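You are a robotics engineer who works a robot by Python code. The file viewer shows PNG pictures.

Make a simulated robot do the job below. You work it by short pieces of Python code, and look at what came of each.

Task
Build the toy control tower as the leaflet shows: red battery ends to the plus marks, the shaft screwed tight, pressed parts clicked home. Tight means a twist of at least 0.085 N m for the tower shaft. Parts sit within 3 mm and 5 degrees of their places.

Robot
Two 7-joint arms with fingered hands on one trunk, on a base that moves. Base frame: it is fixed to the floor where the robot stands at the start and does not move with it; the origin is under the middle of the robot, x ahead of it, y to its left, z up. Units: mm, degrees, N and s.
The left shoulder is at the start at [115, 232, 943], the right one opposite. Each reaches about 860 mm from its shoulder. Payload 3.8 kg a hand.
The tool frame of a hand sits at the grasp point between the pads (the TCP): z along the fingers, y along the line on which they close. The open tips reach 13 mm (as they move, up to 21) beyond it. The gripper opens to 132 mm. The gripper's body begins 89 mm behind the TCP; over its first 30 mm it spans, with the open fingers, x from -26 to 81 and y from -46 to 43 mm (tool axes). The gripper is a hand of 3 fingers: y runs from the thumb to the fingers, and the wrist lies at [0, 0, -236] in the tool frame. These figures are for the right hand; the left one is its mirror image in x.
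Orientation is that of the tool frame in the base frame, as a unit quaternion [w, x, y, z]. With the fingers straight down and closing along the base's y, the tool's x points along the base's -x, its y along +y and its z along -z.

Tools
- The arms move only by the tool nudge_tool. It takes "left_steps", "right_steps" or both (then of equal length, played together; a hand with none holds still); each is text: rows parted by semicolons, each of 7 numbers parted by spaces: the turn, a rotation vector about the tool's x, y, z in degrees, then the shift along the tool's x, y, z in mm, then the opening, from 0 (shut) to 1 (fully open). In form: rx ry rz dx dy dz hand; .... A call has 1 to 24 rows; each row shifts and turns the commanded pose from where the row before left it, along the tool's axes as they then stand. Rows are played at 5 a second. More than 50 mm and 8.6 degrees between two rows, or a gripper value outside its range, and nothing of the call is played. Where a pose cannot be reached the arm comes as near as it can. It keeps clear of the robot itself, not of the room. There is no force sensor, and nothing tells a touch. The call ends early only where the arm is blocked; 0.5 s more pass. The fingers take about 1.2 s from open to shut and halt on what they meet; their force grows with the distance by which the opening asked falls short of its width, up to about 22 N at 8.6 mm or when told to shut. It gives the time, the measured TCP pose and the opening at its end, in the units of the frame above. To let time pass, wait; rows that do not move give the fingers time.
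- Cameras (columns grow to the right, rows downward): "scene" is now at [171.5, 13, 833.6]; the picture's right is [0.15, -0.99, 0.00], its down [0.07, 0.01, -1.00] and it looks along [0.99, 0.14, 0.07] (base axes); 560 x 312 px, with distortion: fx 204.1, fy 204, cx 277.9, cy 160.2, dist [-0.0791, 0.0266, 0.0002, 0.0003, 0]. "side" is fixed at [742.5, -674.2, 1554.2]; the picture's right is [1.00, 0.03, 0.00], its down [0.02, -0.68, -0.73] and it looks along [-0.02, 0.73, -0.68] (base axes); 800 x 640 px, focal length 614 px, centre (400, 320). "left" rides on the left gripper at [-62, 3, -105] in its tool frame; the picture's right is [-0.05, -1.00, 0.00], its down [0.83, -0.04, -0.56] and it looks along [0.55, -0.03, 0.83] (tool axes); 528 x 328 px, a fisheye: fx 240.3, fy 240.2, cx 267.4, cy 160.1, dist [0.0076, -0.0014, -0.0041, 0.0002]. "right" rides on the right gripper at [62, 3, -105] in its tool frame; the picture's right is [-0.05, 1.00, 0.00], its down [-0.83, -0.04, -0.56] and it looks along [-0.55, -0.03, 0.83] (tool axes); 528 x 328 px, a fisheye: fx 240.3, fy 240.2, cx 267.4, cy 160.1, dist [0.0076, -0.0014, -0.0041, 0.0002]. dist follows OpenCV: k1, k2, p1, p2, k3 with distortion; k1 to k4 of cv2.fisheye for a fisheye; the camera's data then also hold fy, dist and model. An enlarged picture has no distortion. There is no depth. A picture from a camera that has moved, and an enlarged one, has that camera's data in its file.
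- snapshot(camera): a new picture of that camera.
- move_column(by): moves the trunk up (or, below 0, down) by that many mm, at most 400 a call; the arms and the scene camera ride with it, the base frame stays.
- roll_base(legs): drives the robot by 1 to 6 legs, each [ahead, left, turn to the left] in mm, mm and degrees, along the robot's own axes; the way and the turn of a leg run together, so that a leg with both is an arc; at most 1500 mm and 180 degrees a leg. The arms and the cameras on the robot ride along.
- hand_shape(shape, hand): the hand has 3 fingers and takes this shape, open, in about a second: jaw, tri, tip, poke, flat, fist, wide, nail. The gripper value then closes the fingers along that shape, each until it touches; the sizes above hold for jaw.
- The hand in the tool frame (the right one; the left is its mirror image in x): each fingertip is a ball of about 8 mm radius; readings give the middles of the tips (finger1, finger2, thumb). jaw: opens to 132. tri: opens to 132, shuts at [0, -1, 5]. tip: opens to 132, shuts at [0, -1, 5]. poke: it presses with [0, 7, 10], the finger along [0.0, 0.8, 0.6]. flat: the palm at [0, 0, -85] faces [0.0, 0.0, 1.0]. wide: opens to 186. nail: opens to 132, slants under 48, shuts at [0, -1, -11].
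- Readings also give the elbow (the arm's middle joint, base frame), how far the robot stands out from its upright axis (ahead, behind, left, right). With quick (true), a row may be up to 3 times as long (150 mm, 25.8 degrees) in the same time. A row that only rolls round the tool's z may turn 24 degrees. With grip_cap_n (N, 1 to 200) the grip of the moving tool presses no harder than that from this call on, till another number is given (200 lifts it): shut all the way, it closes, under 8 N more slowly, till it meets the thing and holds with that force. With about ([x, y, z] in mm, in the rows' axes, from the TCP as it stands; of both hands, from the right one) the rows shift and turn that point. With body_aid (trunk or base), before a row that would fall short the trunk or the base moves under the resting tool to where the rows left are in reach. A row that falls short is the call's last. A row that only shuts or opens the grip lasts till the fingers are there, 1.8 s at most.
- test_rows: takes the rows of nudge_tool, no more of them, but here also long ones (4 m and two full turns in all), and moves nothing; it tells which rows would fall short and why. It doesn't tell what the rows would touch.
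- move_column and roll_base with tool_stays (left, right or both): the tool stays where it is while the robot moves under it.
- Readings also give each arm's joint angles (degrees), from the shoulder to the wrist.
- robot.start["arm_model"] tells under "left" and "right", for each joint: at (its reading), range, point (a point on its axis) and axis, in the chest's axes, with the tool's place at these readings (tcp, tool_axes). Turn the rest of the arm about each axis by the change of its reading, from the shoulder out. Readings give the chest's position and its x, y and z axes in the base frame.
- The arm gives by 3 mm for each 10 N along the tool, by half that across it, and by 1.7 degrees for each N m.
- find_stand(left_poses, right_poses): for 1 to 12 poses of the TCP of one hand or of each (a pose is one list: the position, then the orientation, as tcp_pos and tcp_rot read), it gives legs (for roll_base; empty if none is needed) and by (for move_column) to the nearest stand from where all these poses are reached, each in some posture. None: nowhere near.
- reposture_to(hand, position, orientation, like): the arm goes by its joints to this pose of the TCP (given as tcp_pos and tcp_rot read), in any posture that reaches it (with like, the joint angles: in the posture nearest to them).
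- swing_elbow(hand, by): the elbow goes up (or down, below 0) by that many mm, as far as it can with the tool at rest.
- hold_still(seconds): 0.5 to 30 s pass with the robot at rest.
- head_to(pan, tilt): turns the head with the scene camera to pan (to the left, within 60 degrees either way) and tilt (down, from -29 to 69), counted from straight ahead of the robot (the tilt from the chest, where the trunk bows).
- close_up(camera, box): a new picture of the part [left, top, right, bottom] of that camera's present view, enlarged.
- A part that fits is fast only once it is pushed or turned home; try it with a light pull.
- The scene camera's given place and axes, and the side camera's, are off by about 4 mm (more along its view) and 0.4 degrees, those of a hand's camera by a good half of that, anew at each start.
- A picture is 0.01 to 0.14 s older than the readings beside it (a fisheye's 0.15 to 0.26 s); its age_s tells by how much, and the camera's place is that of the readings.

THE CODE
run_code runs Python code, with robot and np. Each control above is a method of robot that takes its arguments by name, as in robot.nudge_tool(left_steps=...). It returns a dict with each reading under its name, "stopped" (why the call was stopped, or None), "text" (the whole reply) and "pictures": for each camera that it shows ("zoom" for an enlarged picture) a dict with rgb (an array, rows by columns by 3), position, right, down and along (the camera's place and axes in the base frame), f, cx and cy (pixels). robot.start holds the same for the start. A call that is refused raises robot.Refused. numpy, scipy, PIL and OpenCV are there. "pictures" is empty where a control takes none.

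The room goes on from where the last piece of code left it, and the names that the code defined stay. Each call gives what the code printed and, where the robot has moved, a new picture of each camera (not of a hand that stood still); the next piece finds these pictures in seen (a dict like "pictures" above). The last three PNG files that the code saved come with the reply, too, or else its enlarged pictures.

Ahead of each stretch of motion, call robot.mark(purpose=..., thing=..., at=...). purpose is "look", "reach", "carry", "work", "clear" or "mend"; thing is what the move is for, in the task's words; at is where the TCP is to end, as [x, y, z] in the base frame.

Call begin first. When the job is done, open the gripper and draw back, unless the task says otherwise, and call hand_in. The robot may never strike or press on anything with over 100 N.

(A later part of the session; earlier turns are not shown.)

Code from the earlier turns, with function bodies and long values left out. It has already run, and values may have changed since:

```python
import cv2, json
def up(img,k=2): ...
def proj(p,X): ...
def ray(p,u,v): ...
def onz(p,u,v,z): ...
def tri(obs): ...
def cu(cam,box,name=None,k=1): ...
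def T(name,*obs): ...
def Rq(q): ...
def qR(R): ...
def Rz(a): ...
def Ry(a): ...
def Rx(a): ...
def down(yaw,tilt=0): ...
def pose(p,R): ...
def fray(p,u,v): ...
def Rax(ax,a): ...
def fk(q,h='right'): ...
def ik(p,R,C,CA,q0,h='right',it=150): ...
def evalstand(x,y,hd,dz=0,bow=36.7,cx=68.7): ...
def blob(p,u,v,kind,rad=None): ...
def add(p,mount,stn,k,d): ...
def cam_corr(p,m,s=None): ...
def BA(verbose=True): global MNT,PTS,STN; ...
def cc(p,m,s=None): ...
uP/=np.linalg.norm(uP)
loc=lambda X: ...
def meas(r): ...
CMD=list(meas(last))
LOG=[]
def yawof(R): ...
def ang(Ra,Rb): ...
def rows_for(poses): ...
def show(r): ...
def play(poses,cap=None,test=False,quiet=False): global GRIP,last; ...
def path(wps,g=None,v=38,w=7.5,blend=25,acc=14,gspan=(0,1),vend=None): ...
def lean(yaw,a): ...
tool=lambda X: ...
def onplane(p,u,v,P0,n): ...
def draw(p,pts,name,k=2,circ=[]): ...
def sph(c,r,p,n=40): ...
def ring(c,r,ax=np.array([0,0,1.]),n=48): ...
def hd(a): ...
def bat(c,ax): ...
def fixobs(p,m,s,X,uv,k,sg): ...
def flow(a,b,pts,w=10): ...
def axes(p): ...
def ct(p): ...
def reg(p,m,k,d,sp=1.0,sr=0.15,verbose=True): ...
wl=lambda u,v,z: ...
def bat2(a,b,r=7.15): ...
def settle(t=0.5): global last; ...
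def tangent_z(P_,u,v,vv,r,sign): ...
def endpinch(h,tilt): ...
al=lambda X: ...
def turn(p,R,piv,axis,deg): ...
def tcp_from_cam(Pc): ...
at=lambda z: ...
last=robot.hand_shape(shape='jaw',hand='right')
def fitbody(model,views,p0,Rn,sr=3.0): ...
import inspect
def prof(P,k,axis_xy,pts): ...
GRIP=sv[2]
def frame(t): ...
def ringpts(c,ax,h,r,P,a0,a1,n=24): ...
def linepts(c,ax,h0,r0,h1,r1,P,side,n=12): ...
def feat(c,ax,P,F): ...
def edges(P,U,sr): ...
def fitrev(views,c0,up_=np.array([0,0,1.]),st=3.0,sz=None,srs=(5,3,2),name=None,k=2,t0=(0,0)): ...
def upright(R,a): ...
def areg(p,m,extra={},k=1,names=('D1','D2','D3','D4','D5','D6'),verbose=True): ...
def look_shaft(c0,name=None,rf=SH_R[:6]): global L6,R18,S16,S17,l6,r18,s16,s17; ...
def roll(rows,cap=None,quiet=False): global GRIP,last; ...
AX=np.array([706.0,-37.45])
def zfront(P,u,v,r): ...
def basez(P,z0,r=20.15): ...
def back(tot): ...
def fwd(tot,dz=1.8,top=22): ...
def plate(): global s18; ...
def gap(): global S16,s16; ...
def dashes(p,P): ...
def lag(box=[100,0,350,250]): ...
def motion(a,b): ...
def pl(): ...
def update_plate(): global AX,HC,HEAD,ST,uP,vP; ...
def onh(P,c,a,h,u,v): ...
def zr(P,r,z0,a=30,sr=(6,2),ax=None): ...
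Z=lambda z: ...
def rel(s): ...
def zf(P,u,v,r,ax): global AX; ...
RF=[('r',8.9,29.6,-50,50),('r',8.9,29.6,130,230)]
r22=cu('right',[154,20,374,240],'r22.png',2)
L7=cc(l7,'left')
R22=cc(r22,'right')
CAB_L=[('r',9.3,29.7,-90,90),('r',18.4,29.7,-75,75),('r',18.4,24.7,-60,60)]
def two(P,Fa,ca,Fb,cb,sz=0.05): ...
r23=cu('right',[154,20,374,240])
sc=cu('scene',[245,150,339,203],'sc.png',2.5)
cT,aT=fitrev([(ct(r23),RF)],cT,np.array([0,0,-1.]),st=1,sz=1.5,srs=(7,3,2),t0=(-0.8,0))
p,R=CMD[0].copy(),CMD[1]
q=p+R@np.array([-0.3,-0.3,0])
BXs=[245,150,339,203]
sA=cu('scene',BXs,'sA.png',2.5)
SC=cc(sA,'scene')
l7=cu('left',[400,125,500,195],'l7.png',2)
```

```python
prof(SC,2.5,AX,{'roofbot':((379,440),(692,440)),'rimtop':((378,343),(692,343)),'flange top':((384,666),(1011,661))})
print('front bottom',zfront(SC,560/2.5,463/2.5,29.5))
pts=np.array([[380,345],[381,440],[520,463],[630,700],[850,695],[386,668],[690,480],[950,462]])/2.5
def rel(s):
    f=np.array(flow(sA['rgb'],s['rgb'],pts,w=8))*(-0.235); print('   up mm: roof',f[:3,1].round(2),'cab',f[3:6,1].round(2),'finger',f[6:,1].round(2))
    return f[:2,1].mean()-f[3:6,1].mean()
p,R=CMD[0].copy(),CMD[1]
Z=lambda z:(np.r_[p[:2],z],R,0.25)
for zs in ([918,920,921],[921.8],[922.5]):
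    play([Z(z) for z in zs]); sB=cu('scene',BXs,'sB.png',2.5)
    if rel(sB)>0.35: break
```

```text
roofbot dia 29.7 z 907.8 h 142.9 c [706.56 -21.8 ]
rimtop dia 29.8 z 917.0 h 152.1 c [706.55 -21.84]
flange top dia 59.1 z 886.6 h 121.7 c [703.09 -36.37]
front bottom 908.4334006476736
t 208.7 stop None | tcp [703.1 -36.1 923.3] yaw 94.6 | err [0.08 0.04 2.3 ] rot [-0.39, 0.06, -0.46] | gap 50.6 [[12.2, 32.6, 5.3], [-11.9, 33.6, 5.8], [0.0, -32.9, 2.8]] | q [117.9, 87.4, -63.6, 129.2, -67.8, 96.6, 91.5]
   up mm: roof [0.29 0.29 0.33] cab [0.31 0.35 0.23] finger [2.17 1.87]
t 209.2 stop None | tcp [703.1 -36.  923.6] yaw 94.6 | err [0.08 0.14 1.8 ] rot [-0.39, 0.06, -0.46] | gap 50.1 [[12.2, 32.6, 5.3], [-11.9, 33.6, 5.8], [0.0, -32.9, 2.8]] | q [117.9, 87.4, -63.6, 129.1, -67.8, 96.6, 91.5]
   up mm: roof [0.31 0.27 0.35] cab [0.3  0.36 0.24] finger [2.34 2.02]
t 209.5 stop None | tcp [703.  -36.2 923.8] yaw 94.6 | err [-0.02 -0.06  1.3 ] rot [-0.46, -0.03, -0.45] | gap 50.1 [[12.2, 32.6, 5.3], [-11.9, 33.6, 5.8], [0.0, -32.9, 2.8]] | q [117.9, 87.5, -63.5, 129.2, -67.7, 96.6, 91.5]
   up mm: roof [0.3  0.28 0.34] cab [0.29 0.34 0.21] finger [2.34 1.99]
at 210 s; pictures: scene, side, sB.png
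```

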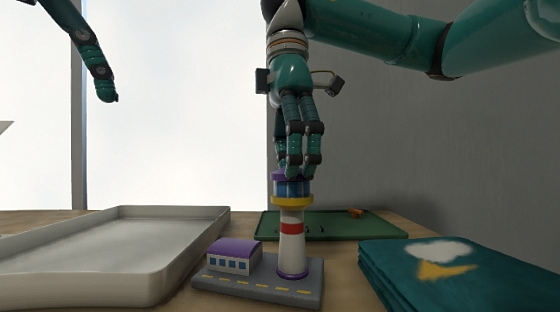

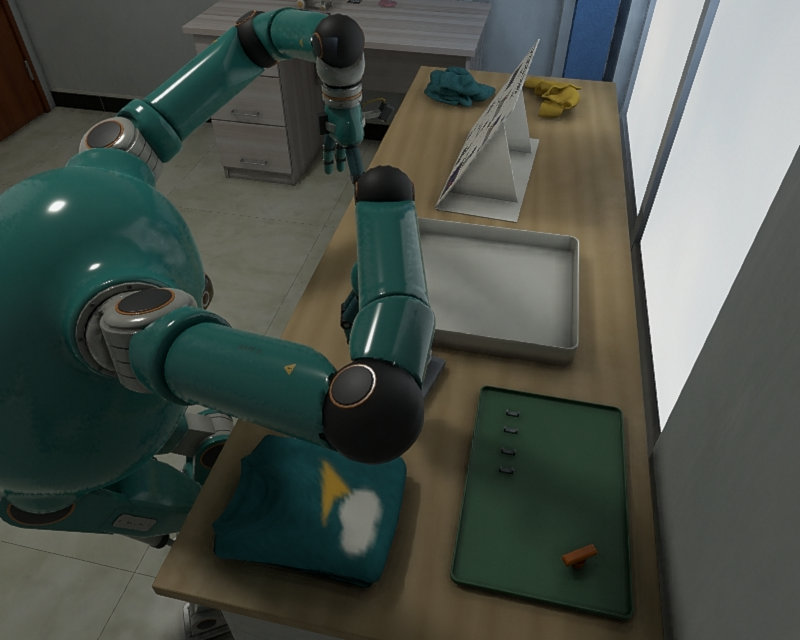

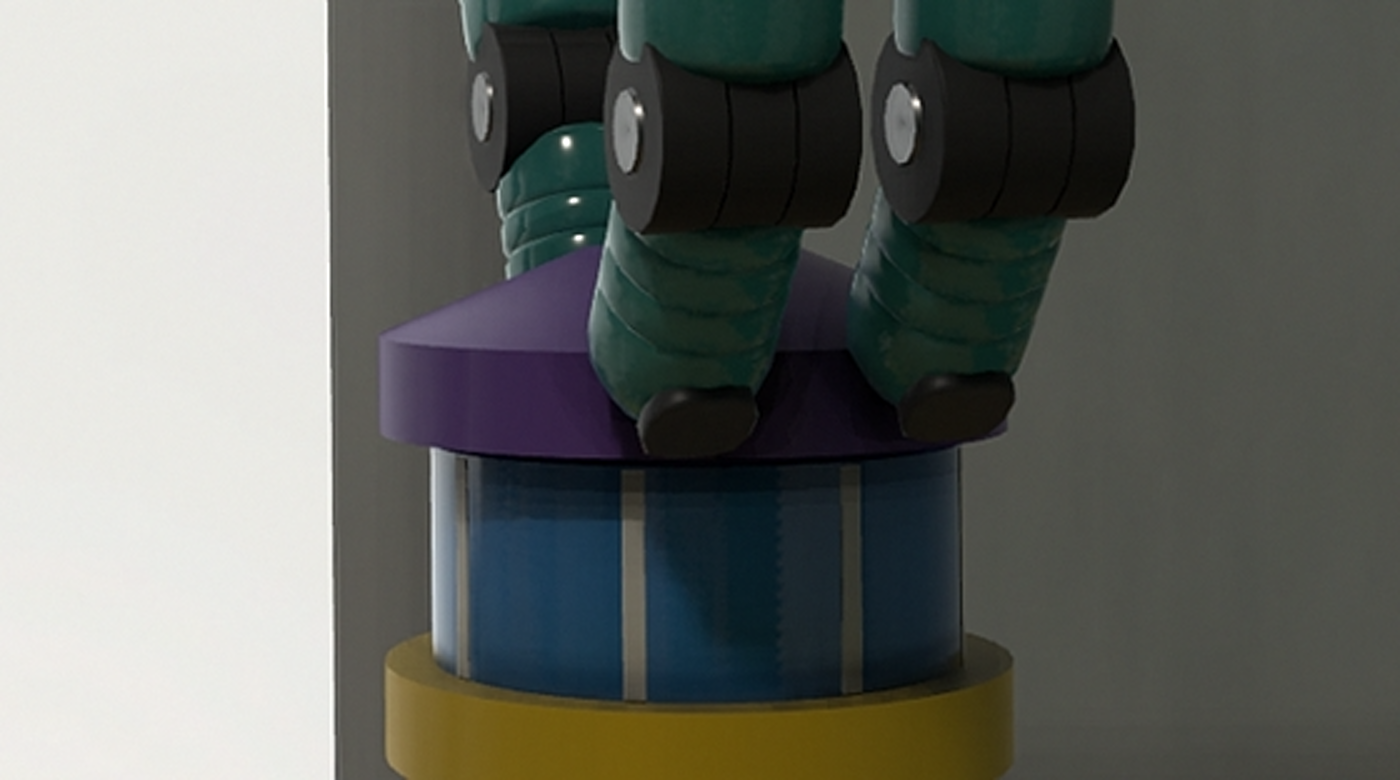

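```python
play([Z(923.4)]); sB=cu('scene',BXs,'sB.png',2.5); rel(sB)
```

```text
t 209.8 stop None | tcp [703.  -36.2 923.8] yaw 94.6 | err [-0.02 -0.06  0.4 ] rot [-0.46, -0.03, -0.45] | gap 50.0 [[12.2, 32.6, 5.3], [-11.9, 33.6, 5.8], [0.0, -32.9, 2.8]] | q [117.9, 87.5, -63.5, 129.2, -67.7, 96.6, 91.4]
   up mm: roof [0.32 0.33 0.35] cab [0.29 0.36 0.28] finger [2.5  1.98]
at 210 s; pictures: scene, side, sB.png
```

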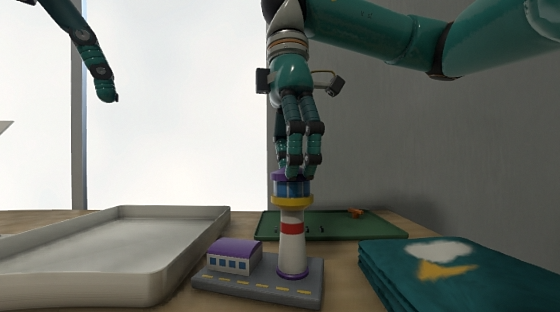

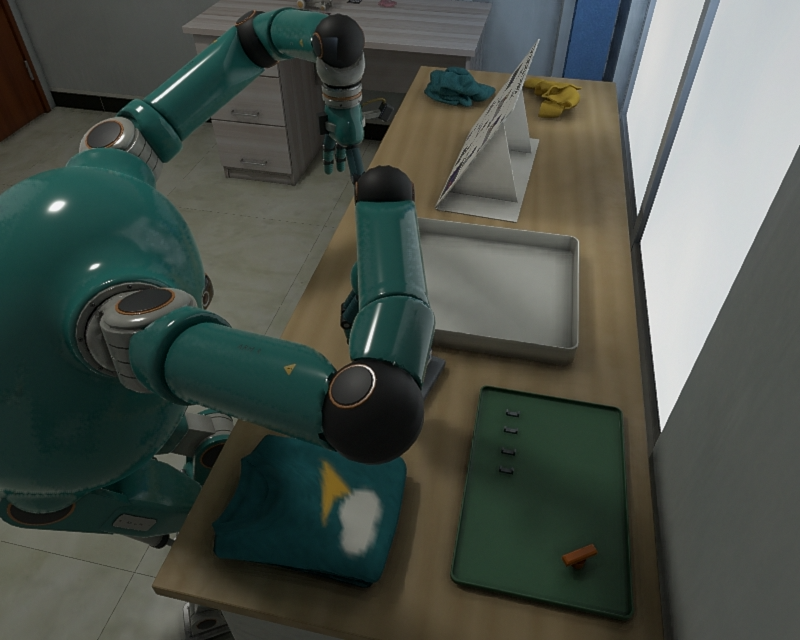

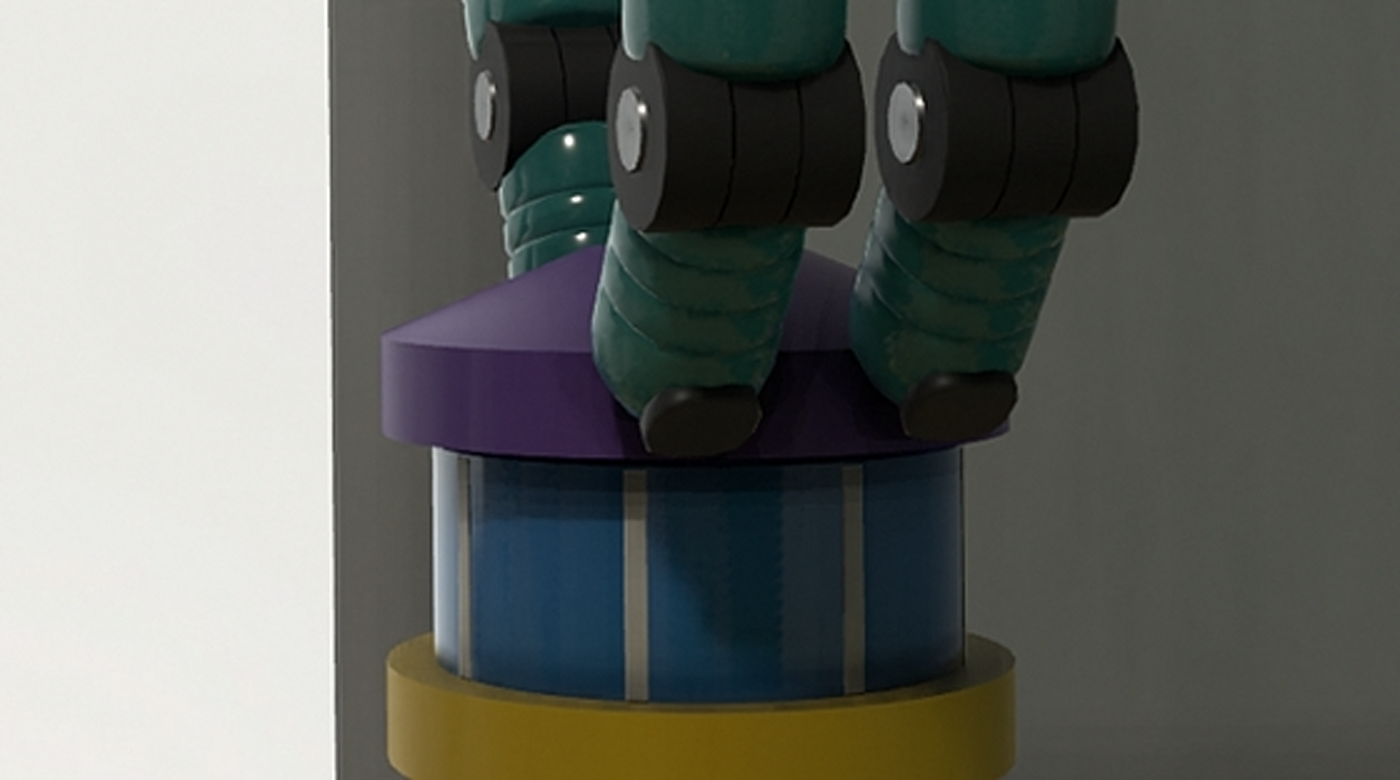

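```python
sd=cu('side',[545,528,615,584],'sd.png',1.5)
sc=cu('scene',[338,203,374,223],'sc.png',2.5)
SD=cc(sd,'side'); SC=cc(sc,'scene')
```

```text
at 210 s; pictures: sd.png, sc.png
```

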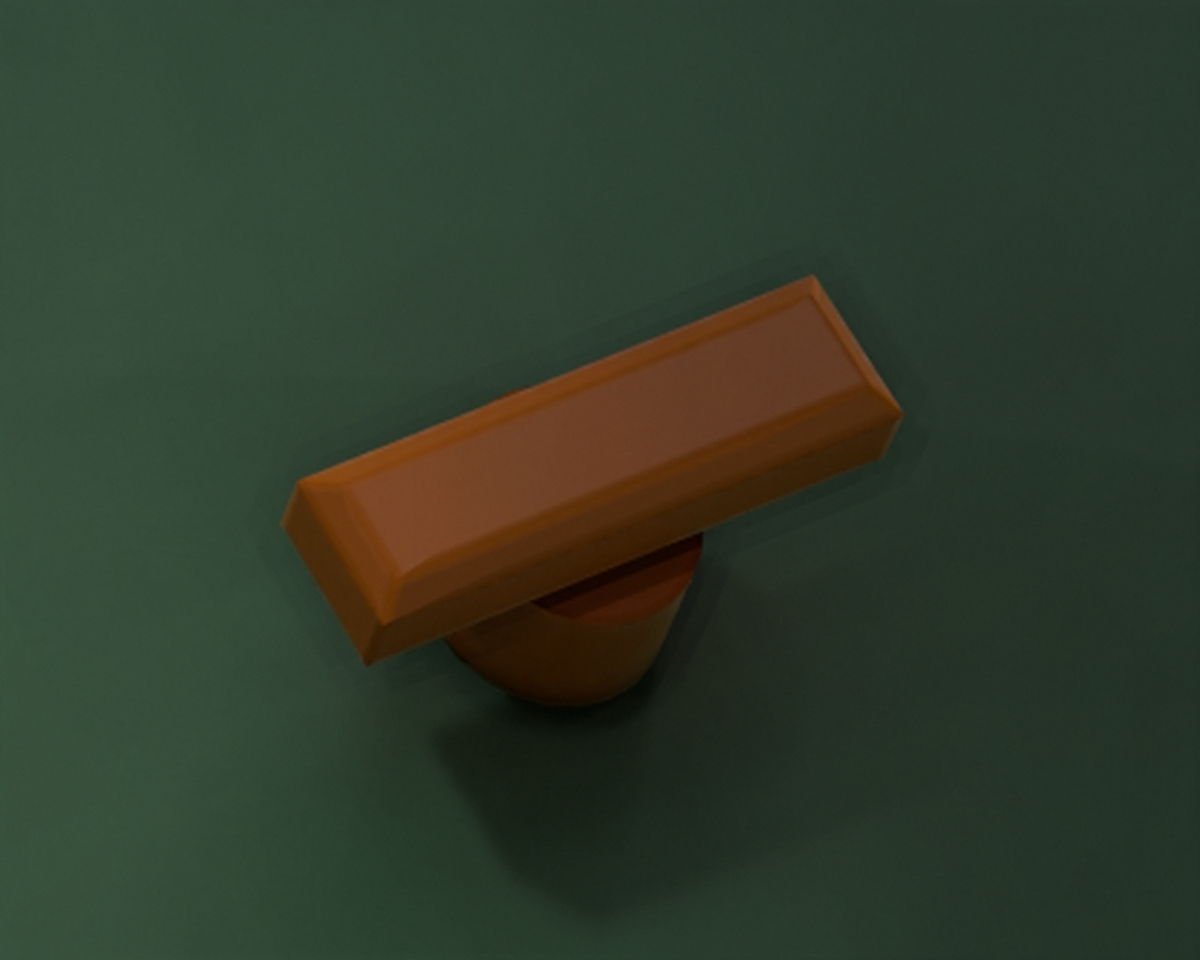

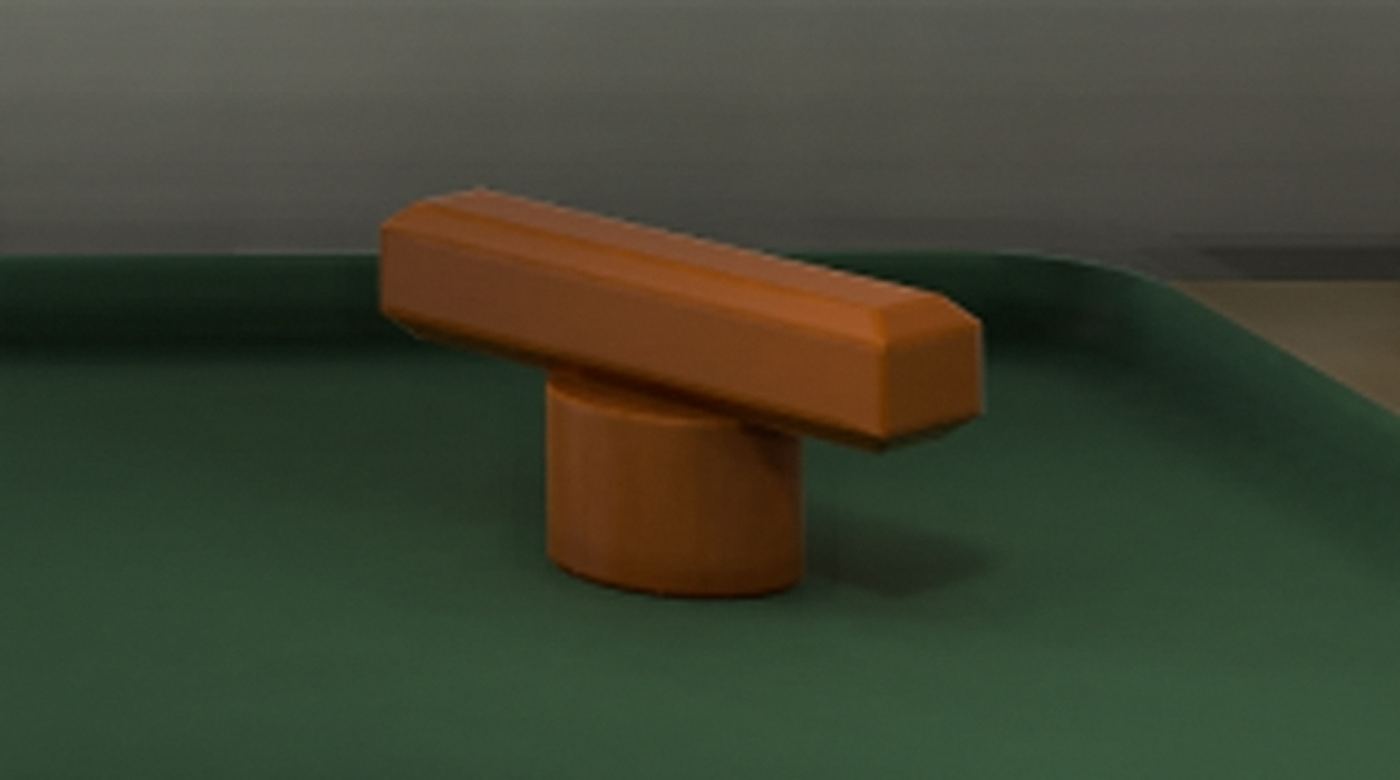

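```python
A=T('near-left top',(SD,301/1.5,482/1.5),(SC,886/2.5,343/2.5))
Ab=T('near-left bot',(SD,283/1.5,524/1.5),(SC,885/2.5,436/2.5))
B=T('near-right top',(SD,386/1.5,622/1.5),(SC,981/2.5,324/2.5))
Bb=T('near-right bot',(SD,367/1.5,665/1.5),(SC,983/2.5,414/2.5))
C=T('far-left top',(SD,813/1.5,276/1.5),(SC,381/2.5,226/2.5))
zt=np.mean([A[2],B[2],C[2]]); Q=[onz(SD,u/1.5,v/1.5,zt) for u,v in ((301,482),(386,622),(902,412),(813,276))]
RC=np.mean(Q,0); dirv=(Q[2]+Q[3]-Q[0]-Q[1])/2; RH=np.degrees(np.arctan2(dirv[1],dirv[0]))
print(RC,RH,np.linalg.norm(dirv),np.linalg.norm(Q[0]-Q[1]),np.linalg.norm(Q[2]-Q[3]))
print('foot top',zf(SC,680/2.5,420/2.5,9.35,RC[:2])-764.9,'foot bot',zf(SC,690/2.5,598/2.5,9.35,RC[:2])-764.9)
prof(SC,2.5,RC[:2],{'foot':((546,480),(804,490))})
```

```text
near-left top [ 945.6  -293.34  788.07] [0.3 0.3]
near-left bot [ 945.55 -293.2   781.04] [0.4 0.4]
near-right top [ 950.21 -304.06  787.85] [0.3 0.3]
near-right bot [ 950.07 -304.11  780.99] [0.3 0.3]
far-left top [ 987.68 -275.36  787.78] [0.4 0.4]
[ 968.7  -290.06  787.9 ] 22.943958703171837 45.573099832483834 11.691536656794488 11.706929895636168
foot top 14.007755352329355 foot bot 0.30428258682161413
foot dia 18.9 z 771.4 h 6.5 c [ 969.07 -289.43]
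at 210 s; pictures: none, as the robot has not moved
```

```python
robot.mark(purpose='clear',thing='roof',at=[703,-36,924])
p,R=CMD[0].copy(),CMD[1]
play([(p,R,0.54)])
Rr=down(23.3)
tg=np.array([968.8,-289.9,790.7])-np.array([1.0,-0.8,2.2])
robot.mark(purpose='reach',thing='radar',at=tg.round(1).tolist())
ps=path([(p+[0,0,36],down(94)),(np.array([770,-100,955.]),down(78)),(np.r_[tg[:2],835],down(25)),(tg,Rr)],g=0.25,v=40,w=8.3,blend=20,acc=15,vend=8,gspan=(0.3,0.8))
print(len(ps))
for a in ps: print(a[0],round(yawof(a[1]),1),round(a[2],2))
play(ps); settle()
r25=cu('right',[184,50,364,230],'r25.png',2)
sc=cu('scene',[322,190,392,229],'sc.png',2.5)
```

```text
t 211.0 stop None | tcp [703.1 -35.9 923.7] yaw 94.6 | err [0.08 0.24 0.3 ] rot [-0.46, -0.03, -0.45] | gap 69.9 [[12.2, 43.1, 5.0], [-11.9, 43.7, 5.4], [0.9, -44.6, 4.4]] | q [117.9, 87.5, -63.5, 129.2, -67.8, 96.5, 91.5]
16
[703.02 -36.14 933.05] 94.7 0.54
[706.03 -39.01 951.91] 93.5 0.54
[726.55 -58.57 957.85] 88.4 0.54
[754.06 -84.8  956.05] 81.8 0.54
[ 780.57 -110.11  948.41] 75.2 0.54
[ 805.79 -134.22  933.29] 68.4 0.49
[ 830.98 -158.3   918.  ] 61.7 0.44
[ 856.18 -182.39  902.72] 54.9 0.4
[ 881.37 -206.47  887.43] 48.2 0.35
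[ 906.56 -230.56  872.15] 41.4 0.3
[ 931.76 -254.64  856.87] 34.7 0.26
[ 954.69 -276.57  842.93] 28.5 0.25
[ 966.18 -287.55  825.88] 25.1 0.25
[ 967.8  -289.1   807.16] 24.0 0.25
[ 967.8  -289.1   794.22] 23.5 0.25
[ 967.8 -289.1  788.5] 23.3 0.25
t 214.6 stop None | tcp [ 969.5 -288.8  787.7] yaw 23.0 | err [ 1.7  0.3 -0.8] rot [-0.09, -0.14, -0.34] | gap 32.5 [[12.2, 25.1, 5.1], [-11.8, 24.8, 5.7], [-0.6, -25.7, 3.9]] | q [95.2, 94.4, -77.6, 70.0, -75.9, 78.3, 89.3]
t 215.1 stop None | tcp [ 969.5 -288.7  788.1] yaw 23.0 | err [ 1.7  0.4 -0.4] rot [-0.09, -0.14, -0.34] | gap 32.5 [[12.2, 25.1, 5.1], [-11.8, 24.8, 5.7], [-0.6, -25.7, 3.9]] | q [95.2, 94.4, -77.6, 70.1, -76.0, 78.3, 89.3]
at 215 s; pictures: scene, right, side, r25.png, sc.png
```

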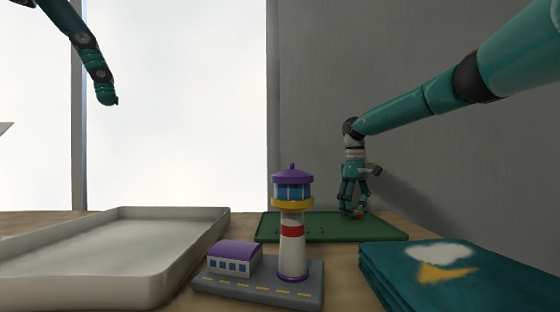

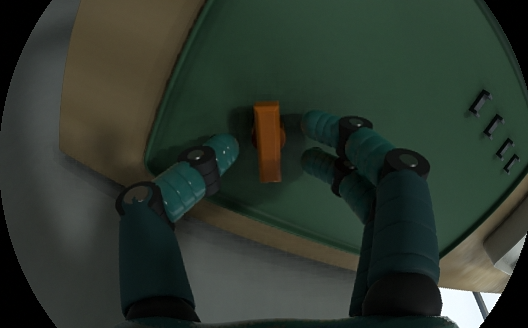

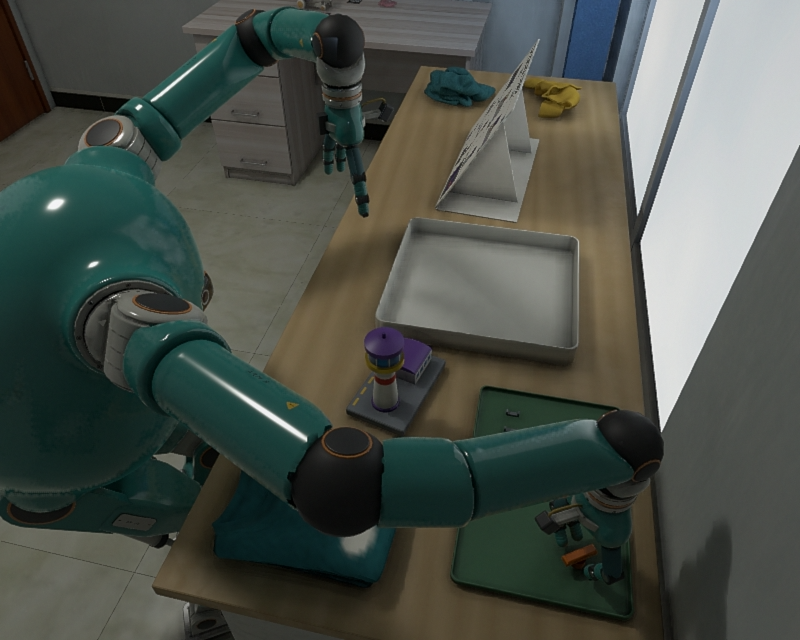

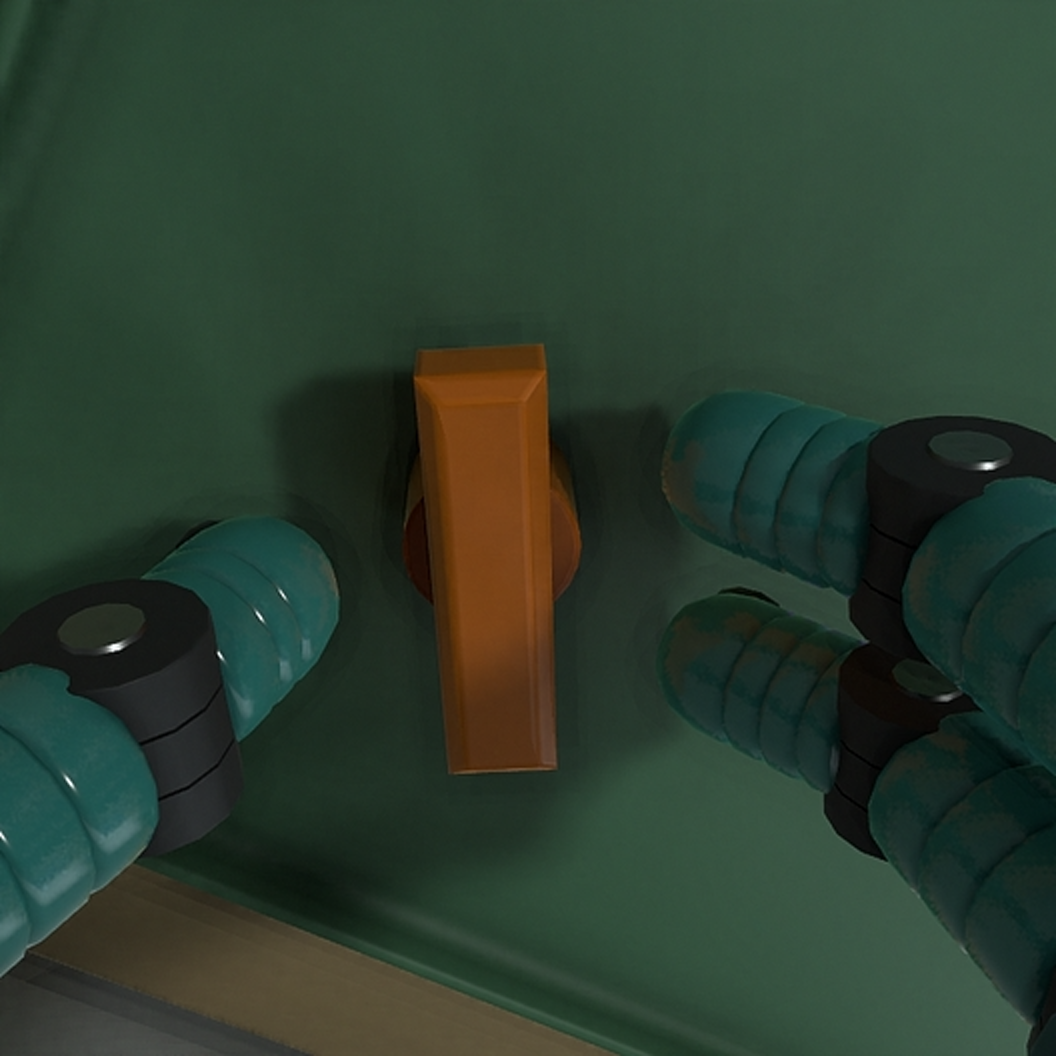

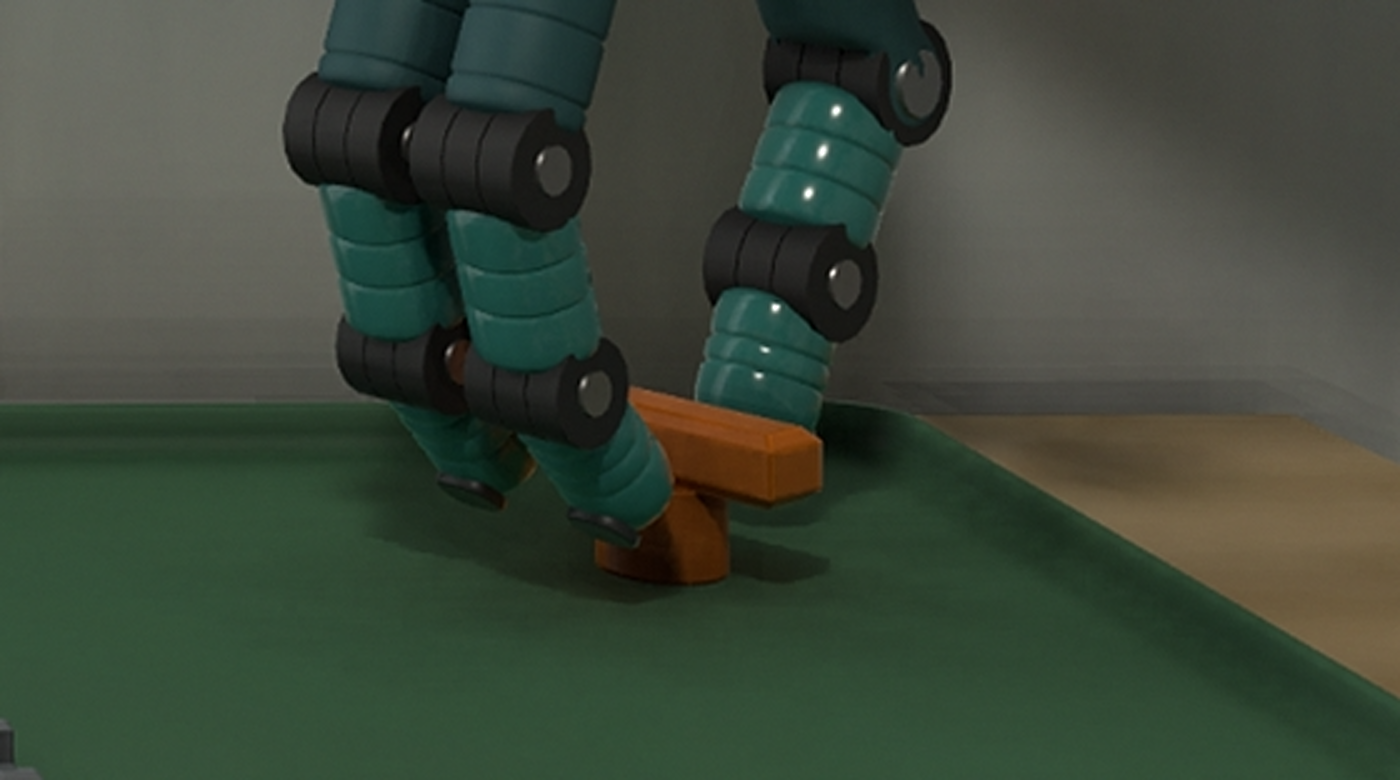

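```python
for r in LOG[-7:]: print(r['clock'],r['right_tcp_pos'],list(r['pictures']))
big=lambda im:cv2.resize(im,None,fx=4,fy=4,interpolation=cv2.INTER_CUBIC)
ptsS=np.array([[262,84],[338,86],[292,50],[287,20],[292,228],[232,262],[272,203]])*4.
for i in (-6,-5,-4,-3,-2):
    a=LOG[-6]['pictures']['scene']['rgb']; b=LOG[i]['pictures']['scene']['rgb']
    print(LOG[i]['clock'],(np.array(flow(big(a),big(b),ptsS,w=30))[:,1]*(-1.42/4)).round(2))
```

```text
207.5 [703.4, -35.4, 921.4] []
208.7 [703.1, -36.1, 923.3] []
209.2 [703.1, -36.0, 923.6] []
209.5 [703.0, -36.2, 923.8] []
209.8 [703.0, -36.2, 923.8] []
211.0 [703.1, -35.9, 923.7] []
214.6 [969.5, -288.8, 787.7] []
Traceback (most recent call last):
  File "code142", line 5, in <module>
    a=LOG[-6]['pictures']['scene']['rgb']; b=LOG[i]['pictures']['scene']['rgb']
      ~~~~~~~~~~~~~~~~~~~^^^^^^^^^
KeyError: 'scene'
at 215 s; pictures: none, as the robot has not moved
```

```python
RAD={'NLt':(22.8,-5.85,-23.0),'NRt':(22.8,5.85,-23.0),'NLb':(22.8,-5.85,-16.1),'NRb':(22.8,5.85,-16.1),'FLt':(-22.8,-5.85,-23.0),'FRt':(-22.8,5.85,-23.0)}
C25=ct(r25)
pr,Rr_=fitbody(RAD,[(C25,2,{'NLt':(414,378),'NRt':(548,371),'NLb':(418,352),'NRb':(544,345),'FLt':(449,772),'FRt':(558,768)})],np.array([0,0,23.]),np.eye(3),sr=0.5)
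pm,Rm=meas(last); print(Rm.T@(np.array([968.8,-289.9,764.9])-pm))
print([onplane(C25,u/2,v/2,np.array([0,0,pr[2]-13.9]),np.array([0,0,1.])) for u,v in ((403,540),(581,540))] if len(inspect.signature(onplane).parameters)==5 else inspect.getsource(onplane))
```

```text
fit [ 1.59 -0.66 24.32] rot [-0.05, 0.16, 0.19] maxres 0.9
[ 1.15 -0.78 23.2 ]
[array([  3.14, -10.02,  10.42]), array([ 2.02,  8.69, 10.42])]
at 215 s; pictures: none, as the robot has not moved
```

```python
p,R=CMD[0].copy(),CMD[1]
q=p+R@np.array([1.5,-0.35,-1.7])
play([(q,R,0.17),(q,R,0.0)],cap=12)
Rp=down(HEAD+0.2); db_=np.array([0,-0.3,25.7])
tg=np.r_[AX,938.5]-Rp@db_-np.array([0,-0.3,0.5])
robot.mark(purpose='carry',thing='radar',at=(tg-[0,0,13]).round(1).tolist())
ps=path([(q+[0,0,40],R),(np.array([790,-119,982.]),down(56)),(np.r_[tg[:2],982],Rp),(tg,Rp)],v=36,w=8,blend=20,acc=10,vend=5)
print(len(ps))
for a in ps[-8:]: print(a[0])
play(ps); settle()
r26=cu('right',[184,50,364,230],'r26.png',2)
sc=cu('scene',[245,125,339,178],'sc.png',2.5)
l7=cu('left',[420,140,520,210],'l7.png',2)
```

```text
t 216.7 stop None | tcp [ 967.2 -289.5  792.4] yaw 23.0 | err [0.64 0.51 2.2 ] rot [-0.09, -0.14, -0.34] | gap 8.2 [[11.0, 13.2, 5.3], [-11.6, 11.5, 5.1], [-0.8, -12.3, 3.6]] | q [95.3, 94.8, -77.5, 70.4, -75.9, 78.4, 89.4]
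18
[ 784.78 -114.04  980.56]
[760.83 -91.15 982.  ]
[740.1  -71.36 982.  ]
[722.92 -54.95 982.  ]
[710.75 -43.34 979.96]
[704.02 -36.91 975.31]
[702.85 -35.79 967.88]
[702.85 -35.79 963.7 ]
t 220.6 stop None | tcp [704.1 -32.9 965.7] yaw 65.8 | err [1.25 2.89 2.  ] rot [-0.1, -0.06, -0.09] | gap 8.5 [[11.0, 13.2, 5.3], [-11.6, 11.5, 5.1], [-0.8, -12.3, 3.6]] | q [121.9, 87.1, -61.2, 126.3, -63.7, 100.5, 120.2]
t 221.1 stop None | tcp [704.2 -33.1 965.9] yaw 65.8 | err [1.35 2.69 2.2 ] rot [-0.1, -0.06, -0.09] | gap 8.5 [[11.0, 13.2, 5.3], [-11.6, 11.5, 5.1], [-0.8, -12.3, 3.6]] | q [121.9, 87.1, -61.2, 126.2, -63.7, 100.5, 120.1]
at 221 s; pictures: scene, right, side, r26.png, sc.png, l7.png
```

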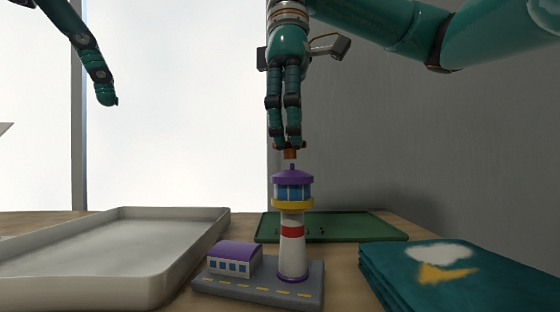

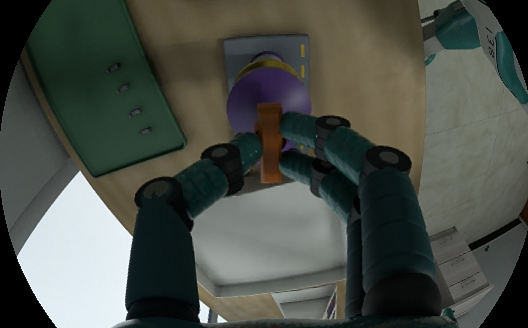

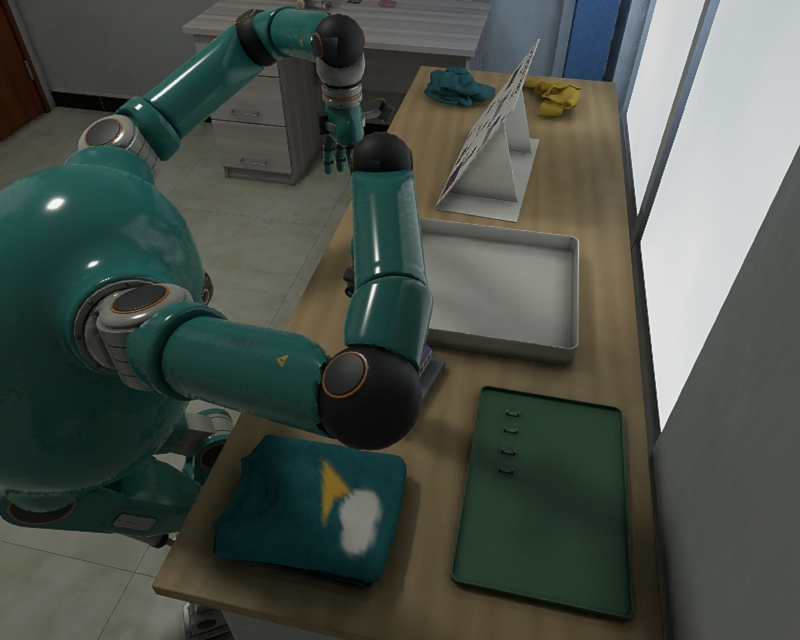

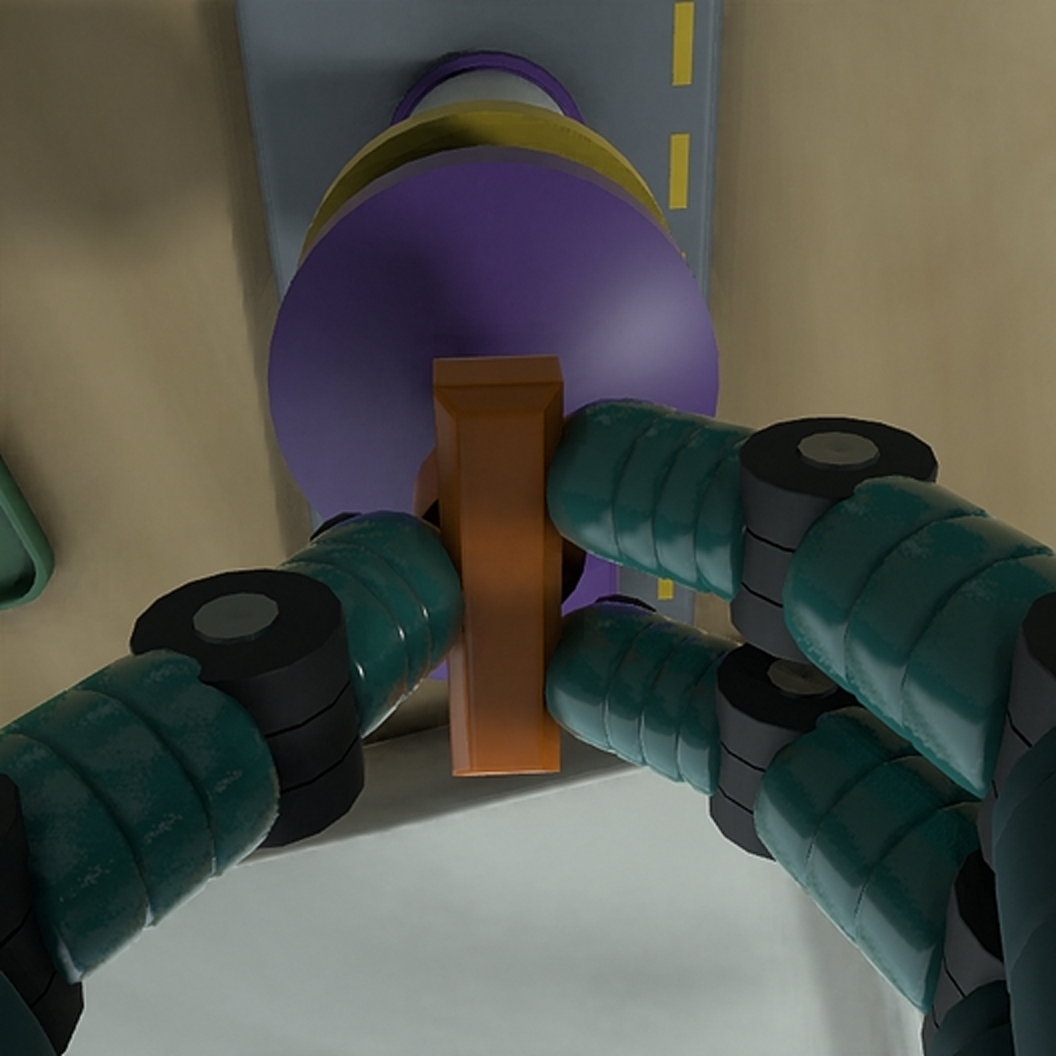

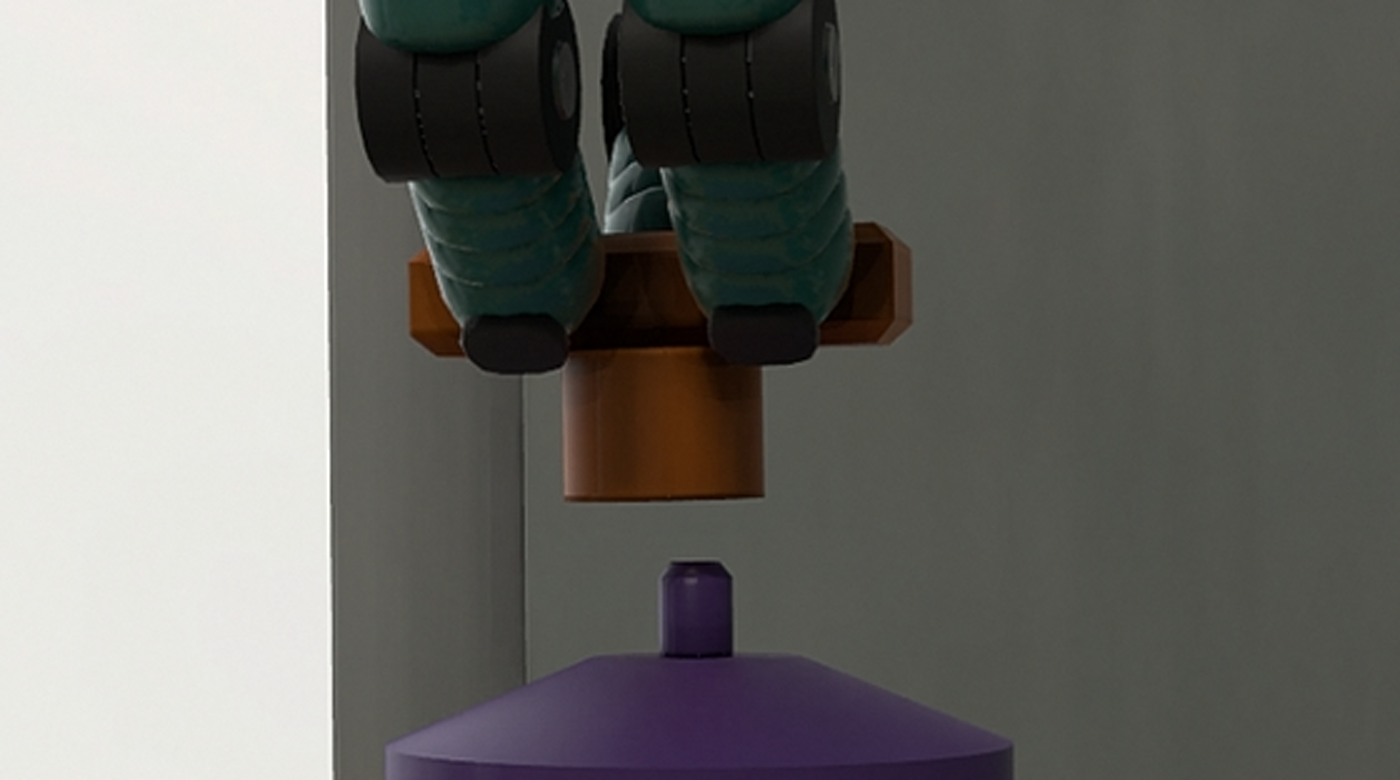

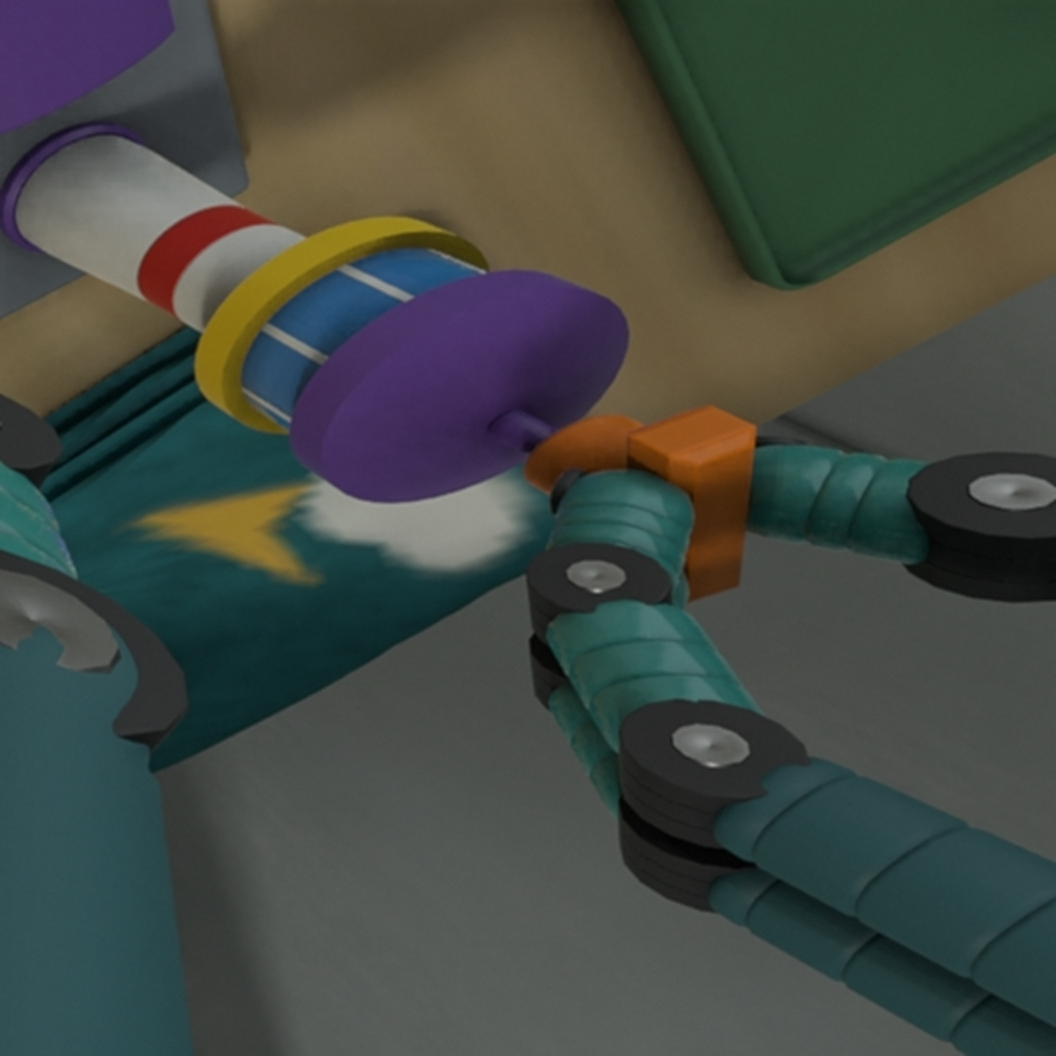

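```python
C26=ct(r26); pm,Rm=meas(last); SC=cc(sc,'scene')
obs={'NLt':(434,391),'NRt':(564,386),'NLb':(434,359),'NRb':(558,355),'FLt':(453,775),'FRt':(560,772)}
pr,Rr_=fitbody(RAD,[(C26,2,obs)],np.array([0,0,25.]),np.eye(3),sr=3)
c0=Rm.T@(np.r_[AX,908.3]-pm); print('roof by readings',c0)
cR,aR=fitrev([(C26,[('r',8.9,29.6,-100,100)])],c0,np.array([0,0,-1.]),st=0.1,sz=0.1,srs=(9,4,2),name='f')
prof(SC,2.5,AX,{'foot':((563,497),(765,495)),'foot top':((562,352),(762,348)),'peg':((661,610),(733,610)),'pegtop':((670,562),(724,562)),'seat':((592,657),(800,656))})
R26=cc(r26,'right'); d=dashes(r26,R26); print({k:v.round(1) for k,v in d.items()})
e=[onz(R26,u/2,v/2,779) for u,v in ((683,44),(679,171),(666,590))]; print('dash line heading',np.degrees(np.arctan2(*(e[2]-e[0])[1::-1])))
pw,Rw=tcp_from_cam(R26); print('bar heading',yawof(Rw@Rr_),'hand',yawof(Rw))
L7=cc(l7,'left'); n=np.r_[AX-L7['position'][:2],0]; print('left view heading',np.degrees(np.arctan2(n[1],n[0])))
```

```text
fit [ 1.43 -0.12 24.14] rot [0.91, 2.06, 1.73] maxres 0.4
roof by readings [ 3.22 -0.2  57.6 ]
c [ 4.17 -0.02 57.62] axis [  0.    0.  -57.3] res [0.3]
foot dia 19.0 z 940.9 h 176.0 c [703.82 -33.31]
foot top dia 18.8 z 954.6 h 189.7 c [703.84 -33.25]
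peg dia 6.8 z 930.1 h 165.2 c [703.11 -36.26]
pegtop dia 5.1 z 934.6 h 169.7 c [703.1 -36.3]
seat dia 19.6 z 925.7 h 160.8 c [703.15 -36.11]
{'D6': array([655. , -39.3, 779. ]), 'D5': array([665.7, -15.9, 779. ])}
dash line heading 65.74616259392616
bar heading 64.13571246440672 hand 65.88326269935027
left view heading -85.96212639779539
at 221 s; pictures: f0.png
```

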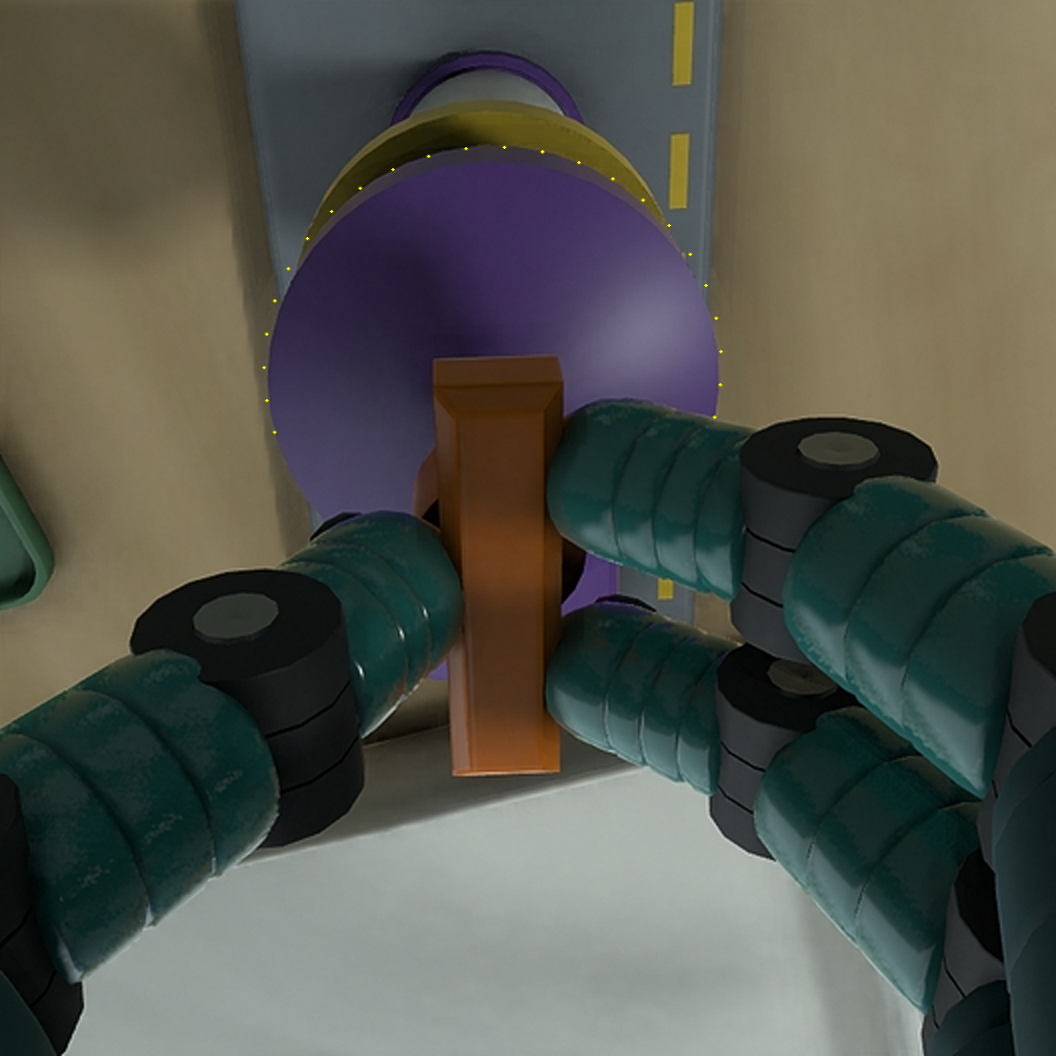

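```python
p,R=CMD[0].copy(),CMD[1]
R2=Rz(1.6)@R; q=p-3.1*uP+0.1*R[:,1]
play([(p*0.4+q*0.6+[0,0,-2],Rz(1.0)@R,GRIP),(q+[0,0,-4],R2,GRIP),(q+[0,0,-4.8],R2,GRIP)]); settle()
r26=cu('right',[184,50,364,230],'r26.png',2)
sc=cu('scene',[245,125,339,178],'sc.png',2.5)
l7=cu('left',[450,160,500,210],'l7.png',2)
```

```text
t 221.9 stop None | tcp [702.3 -38.1 960.2] yaw 67.0 | err [0.82 0.48 1.3 ] rot [-0.16, 0.03, -0.45] | gap 8.5 [[11.0, 13.2, 5.3], [-11.6, 11.5, 5.1], [-0.8, -12.3, 3.6]] | q [121.0, 88.3, -61.0, 127.5, -64.0, 99.8, 118.6]
t 222.4 stop None | tcp [702.3 -38.1 960.1] yaw 67.0 | err [0.82 0.48 1.2 ] rot [-0.16, 0.03, -0.45] | gap 8.5 [[11.0, 13.2, 5.3], [-11.6, 11.5, 5.1], [-0.8, -12.3, 3.6]] | q [121.0, 88.2, -61.0, 127.5, -64.0, 99.8, 118.6]
at 222 s; pictures: scene, right, side, r26.png, sc.png, l7.png
```

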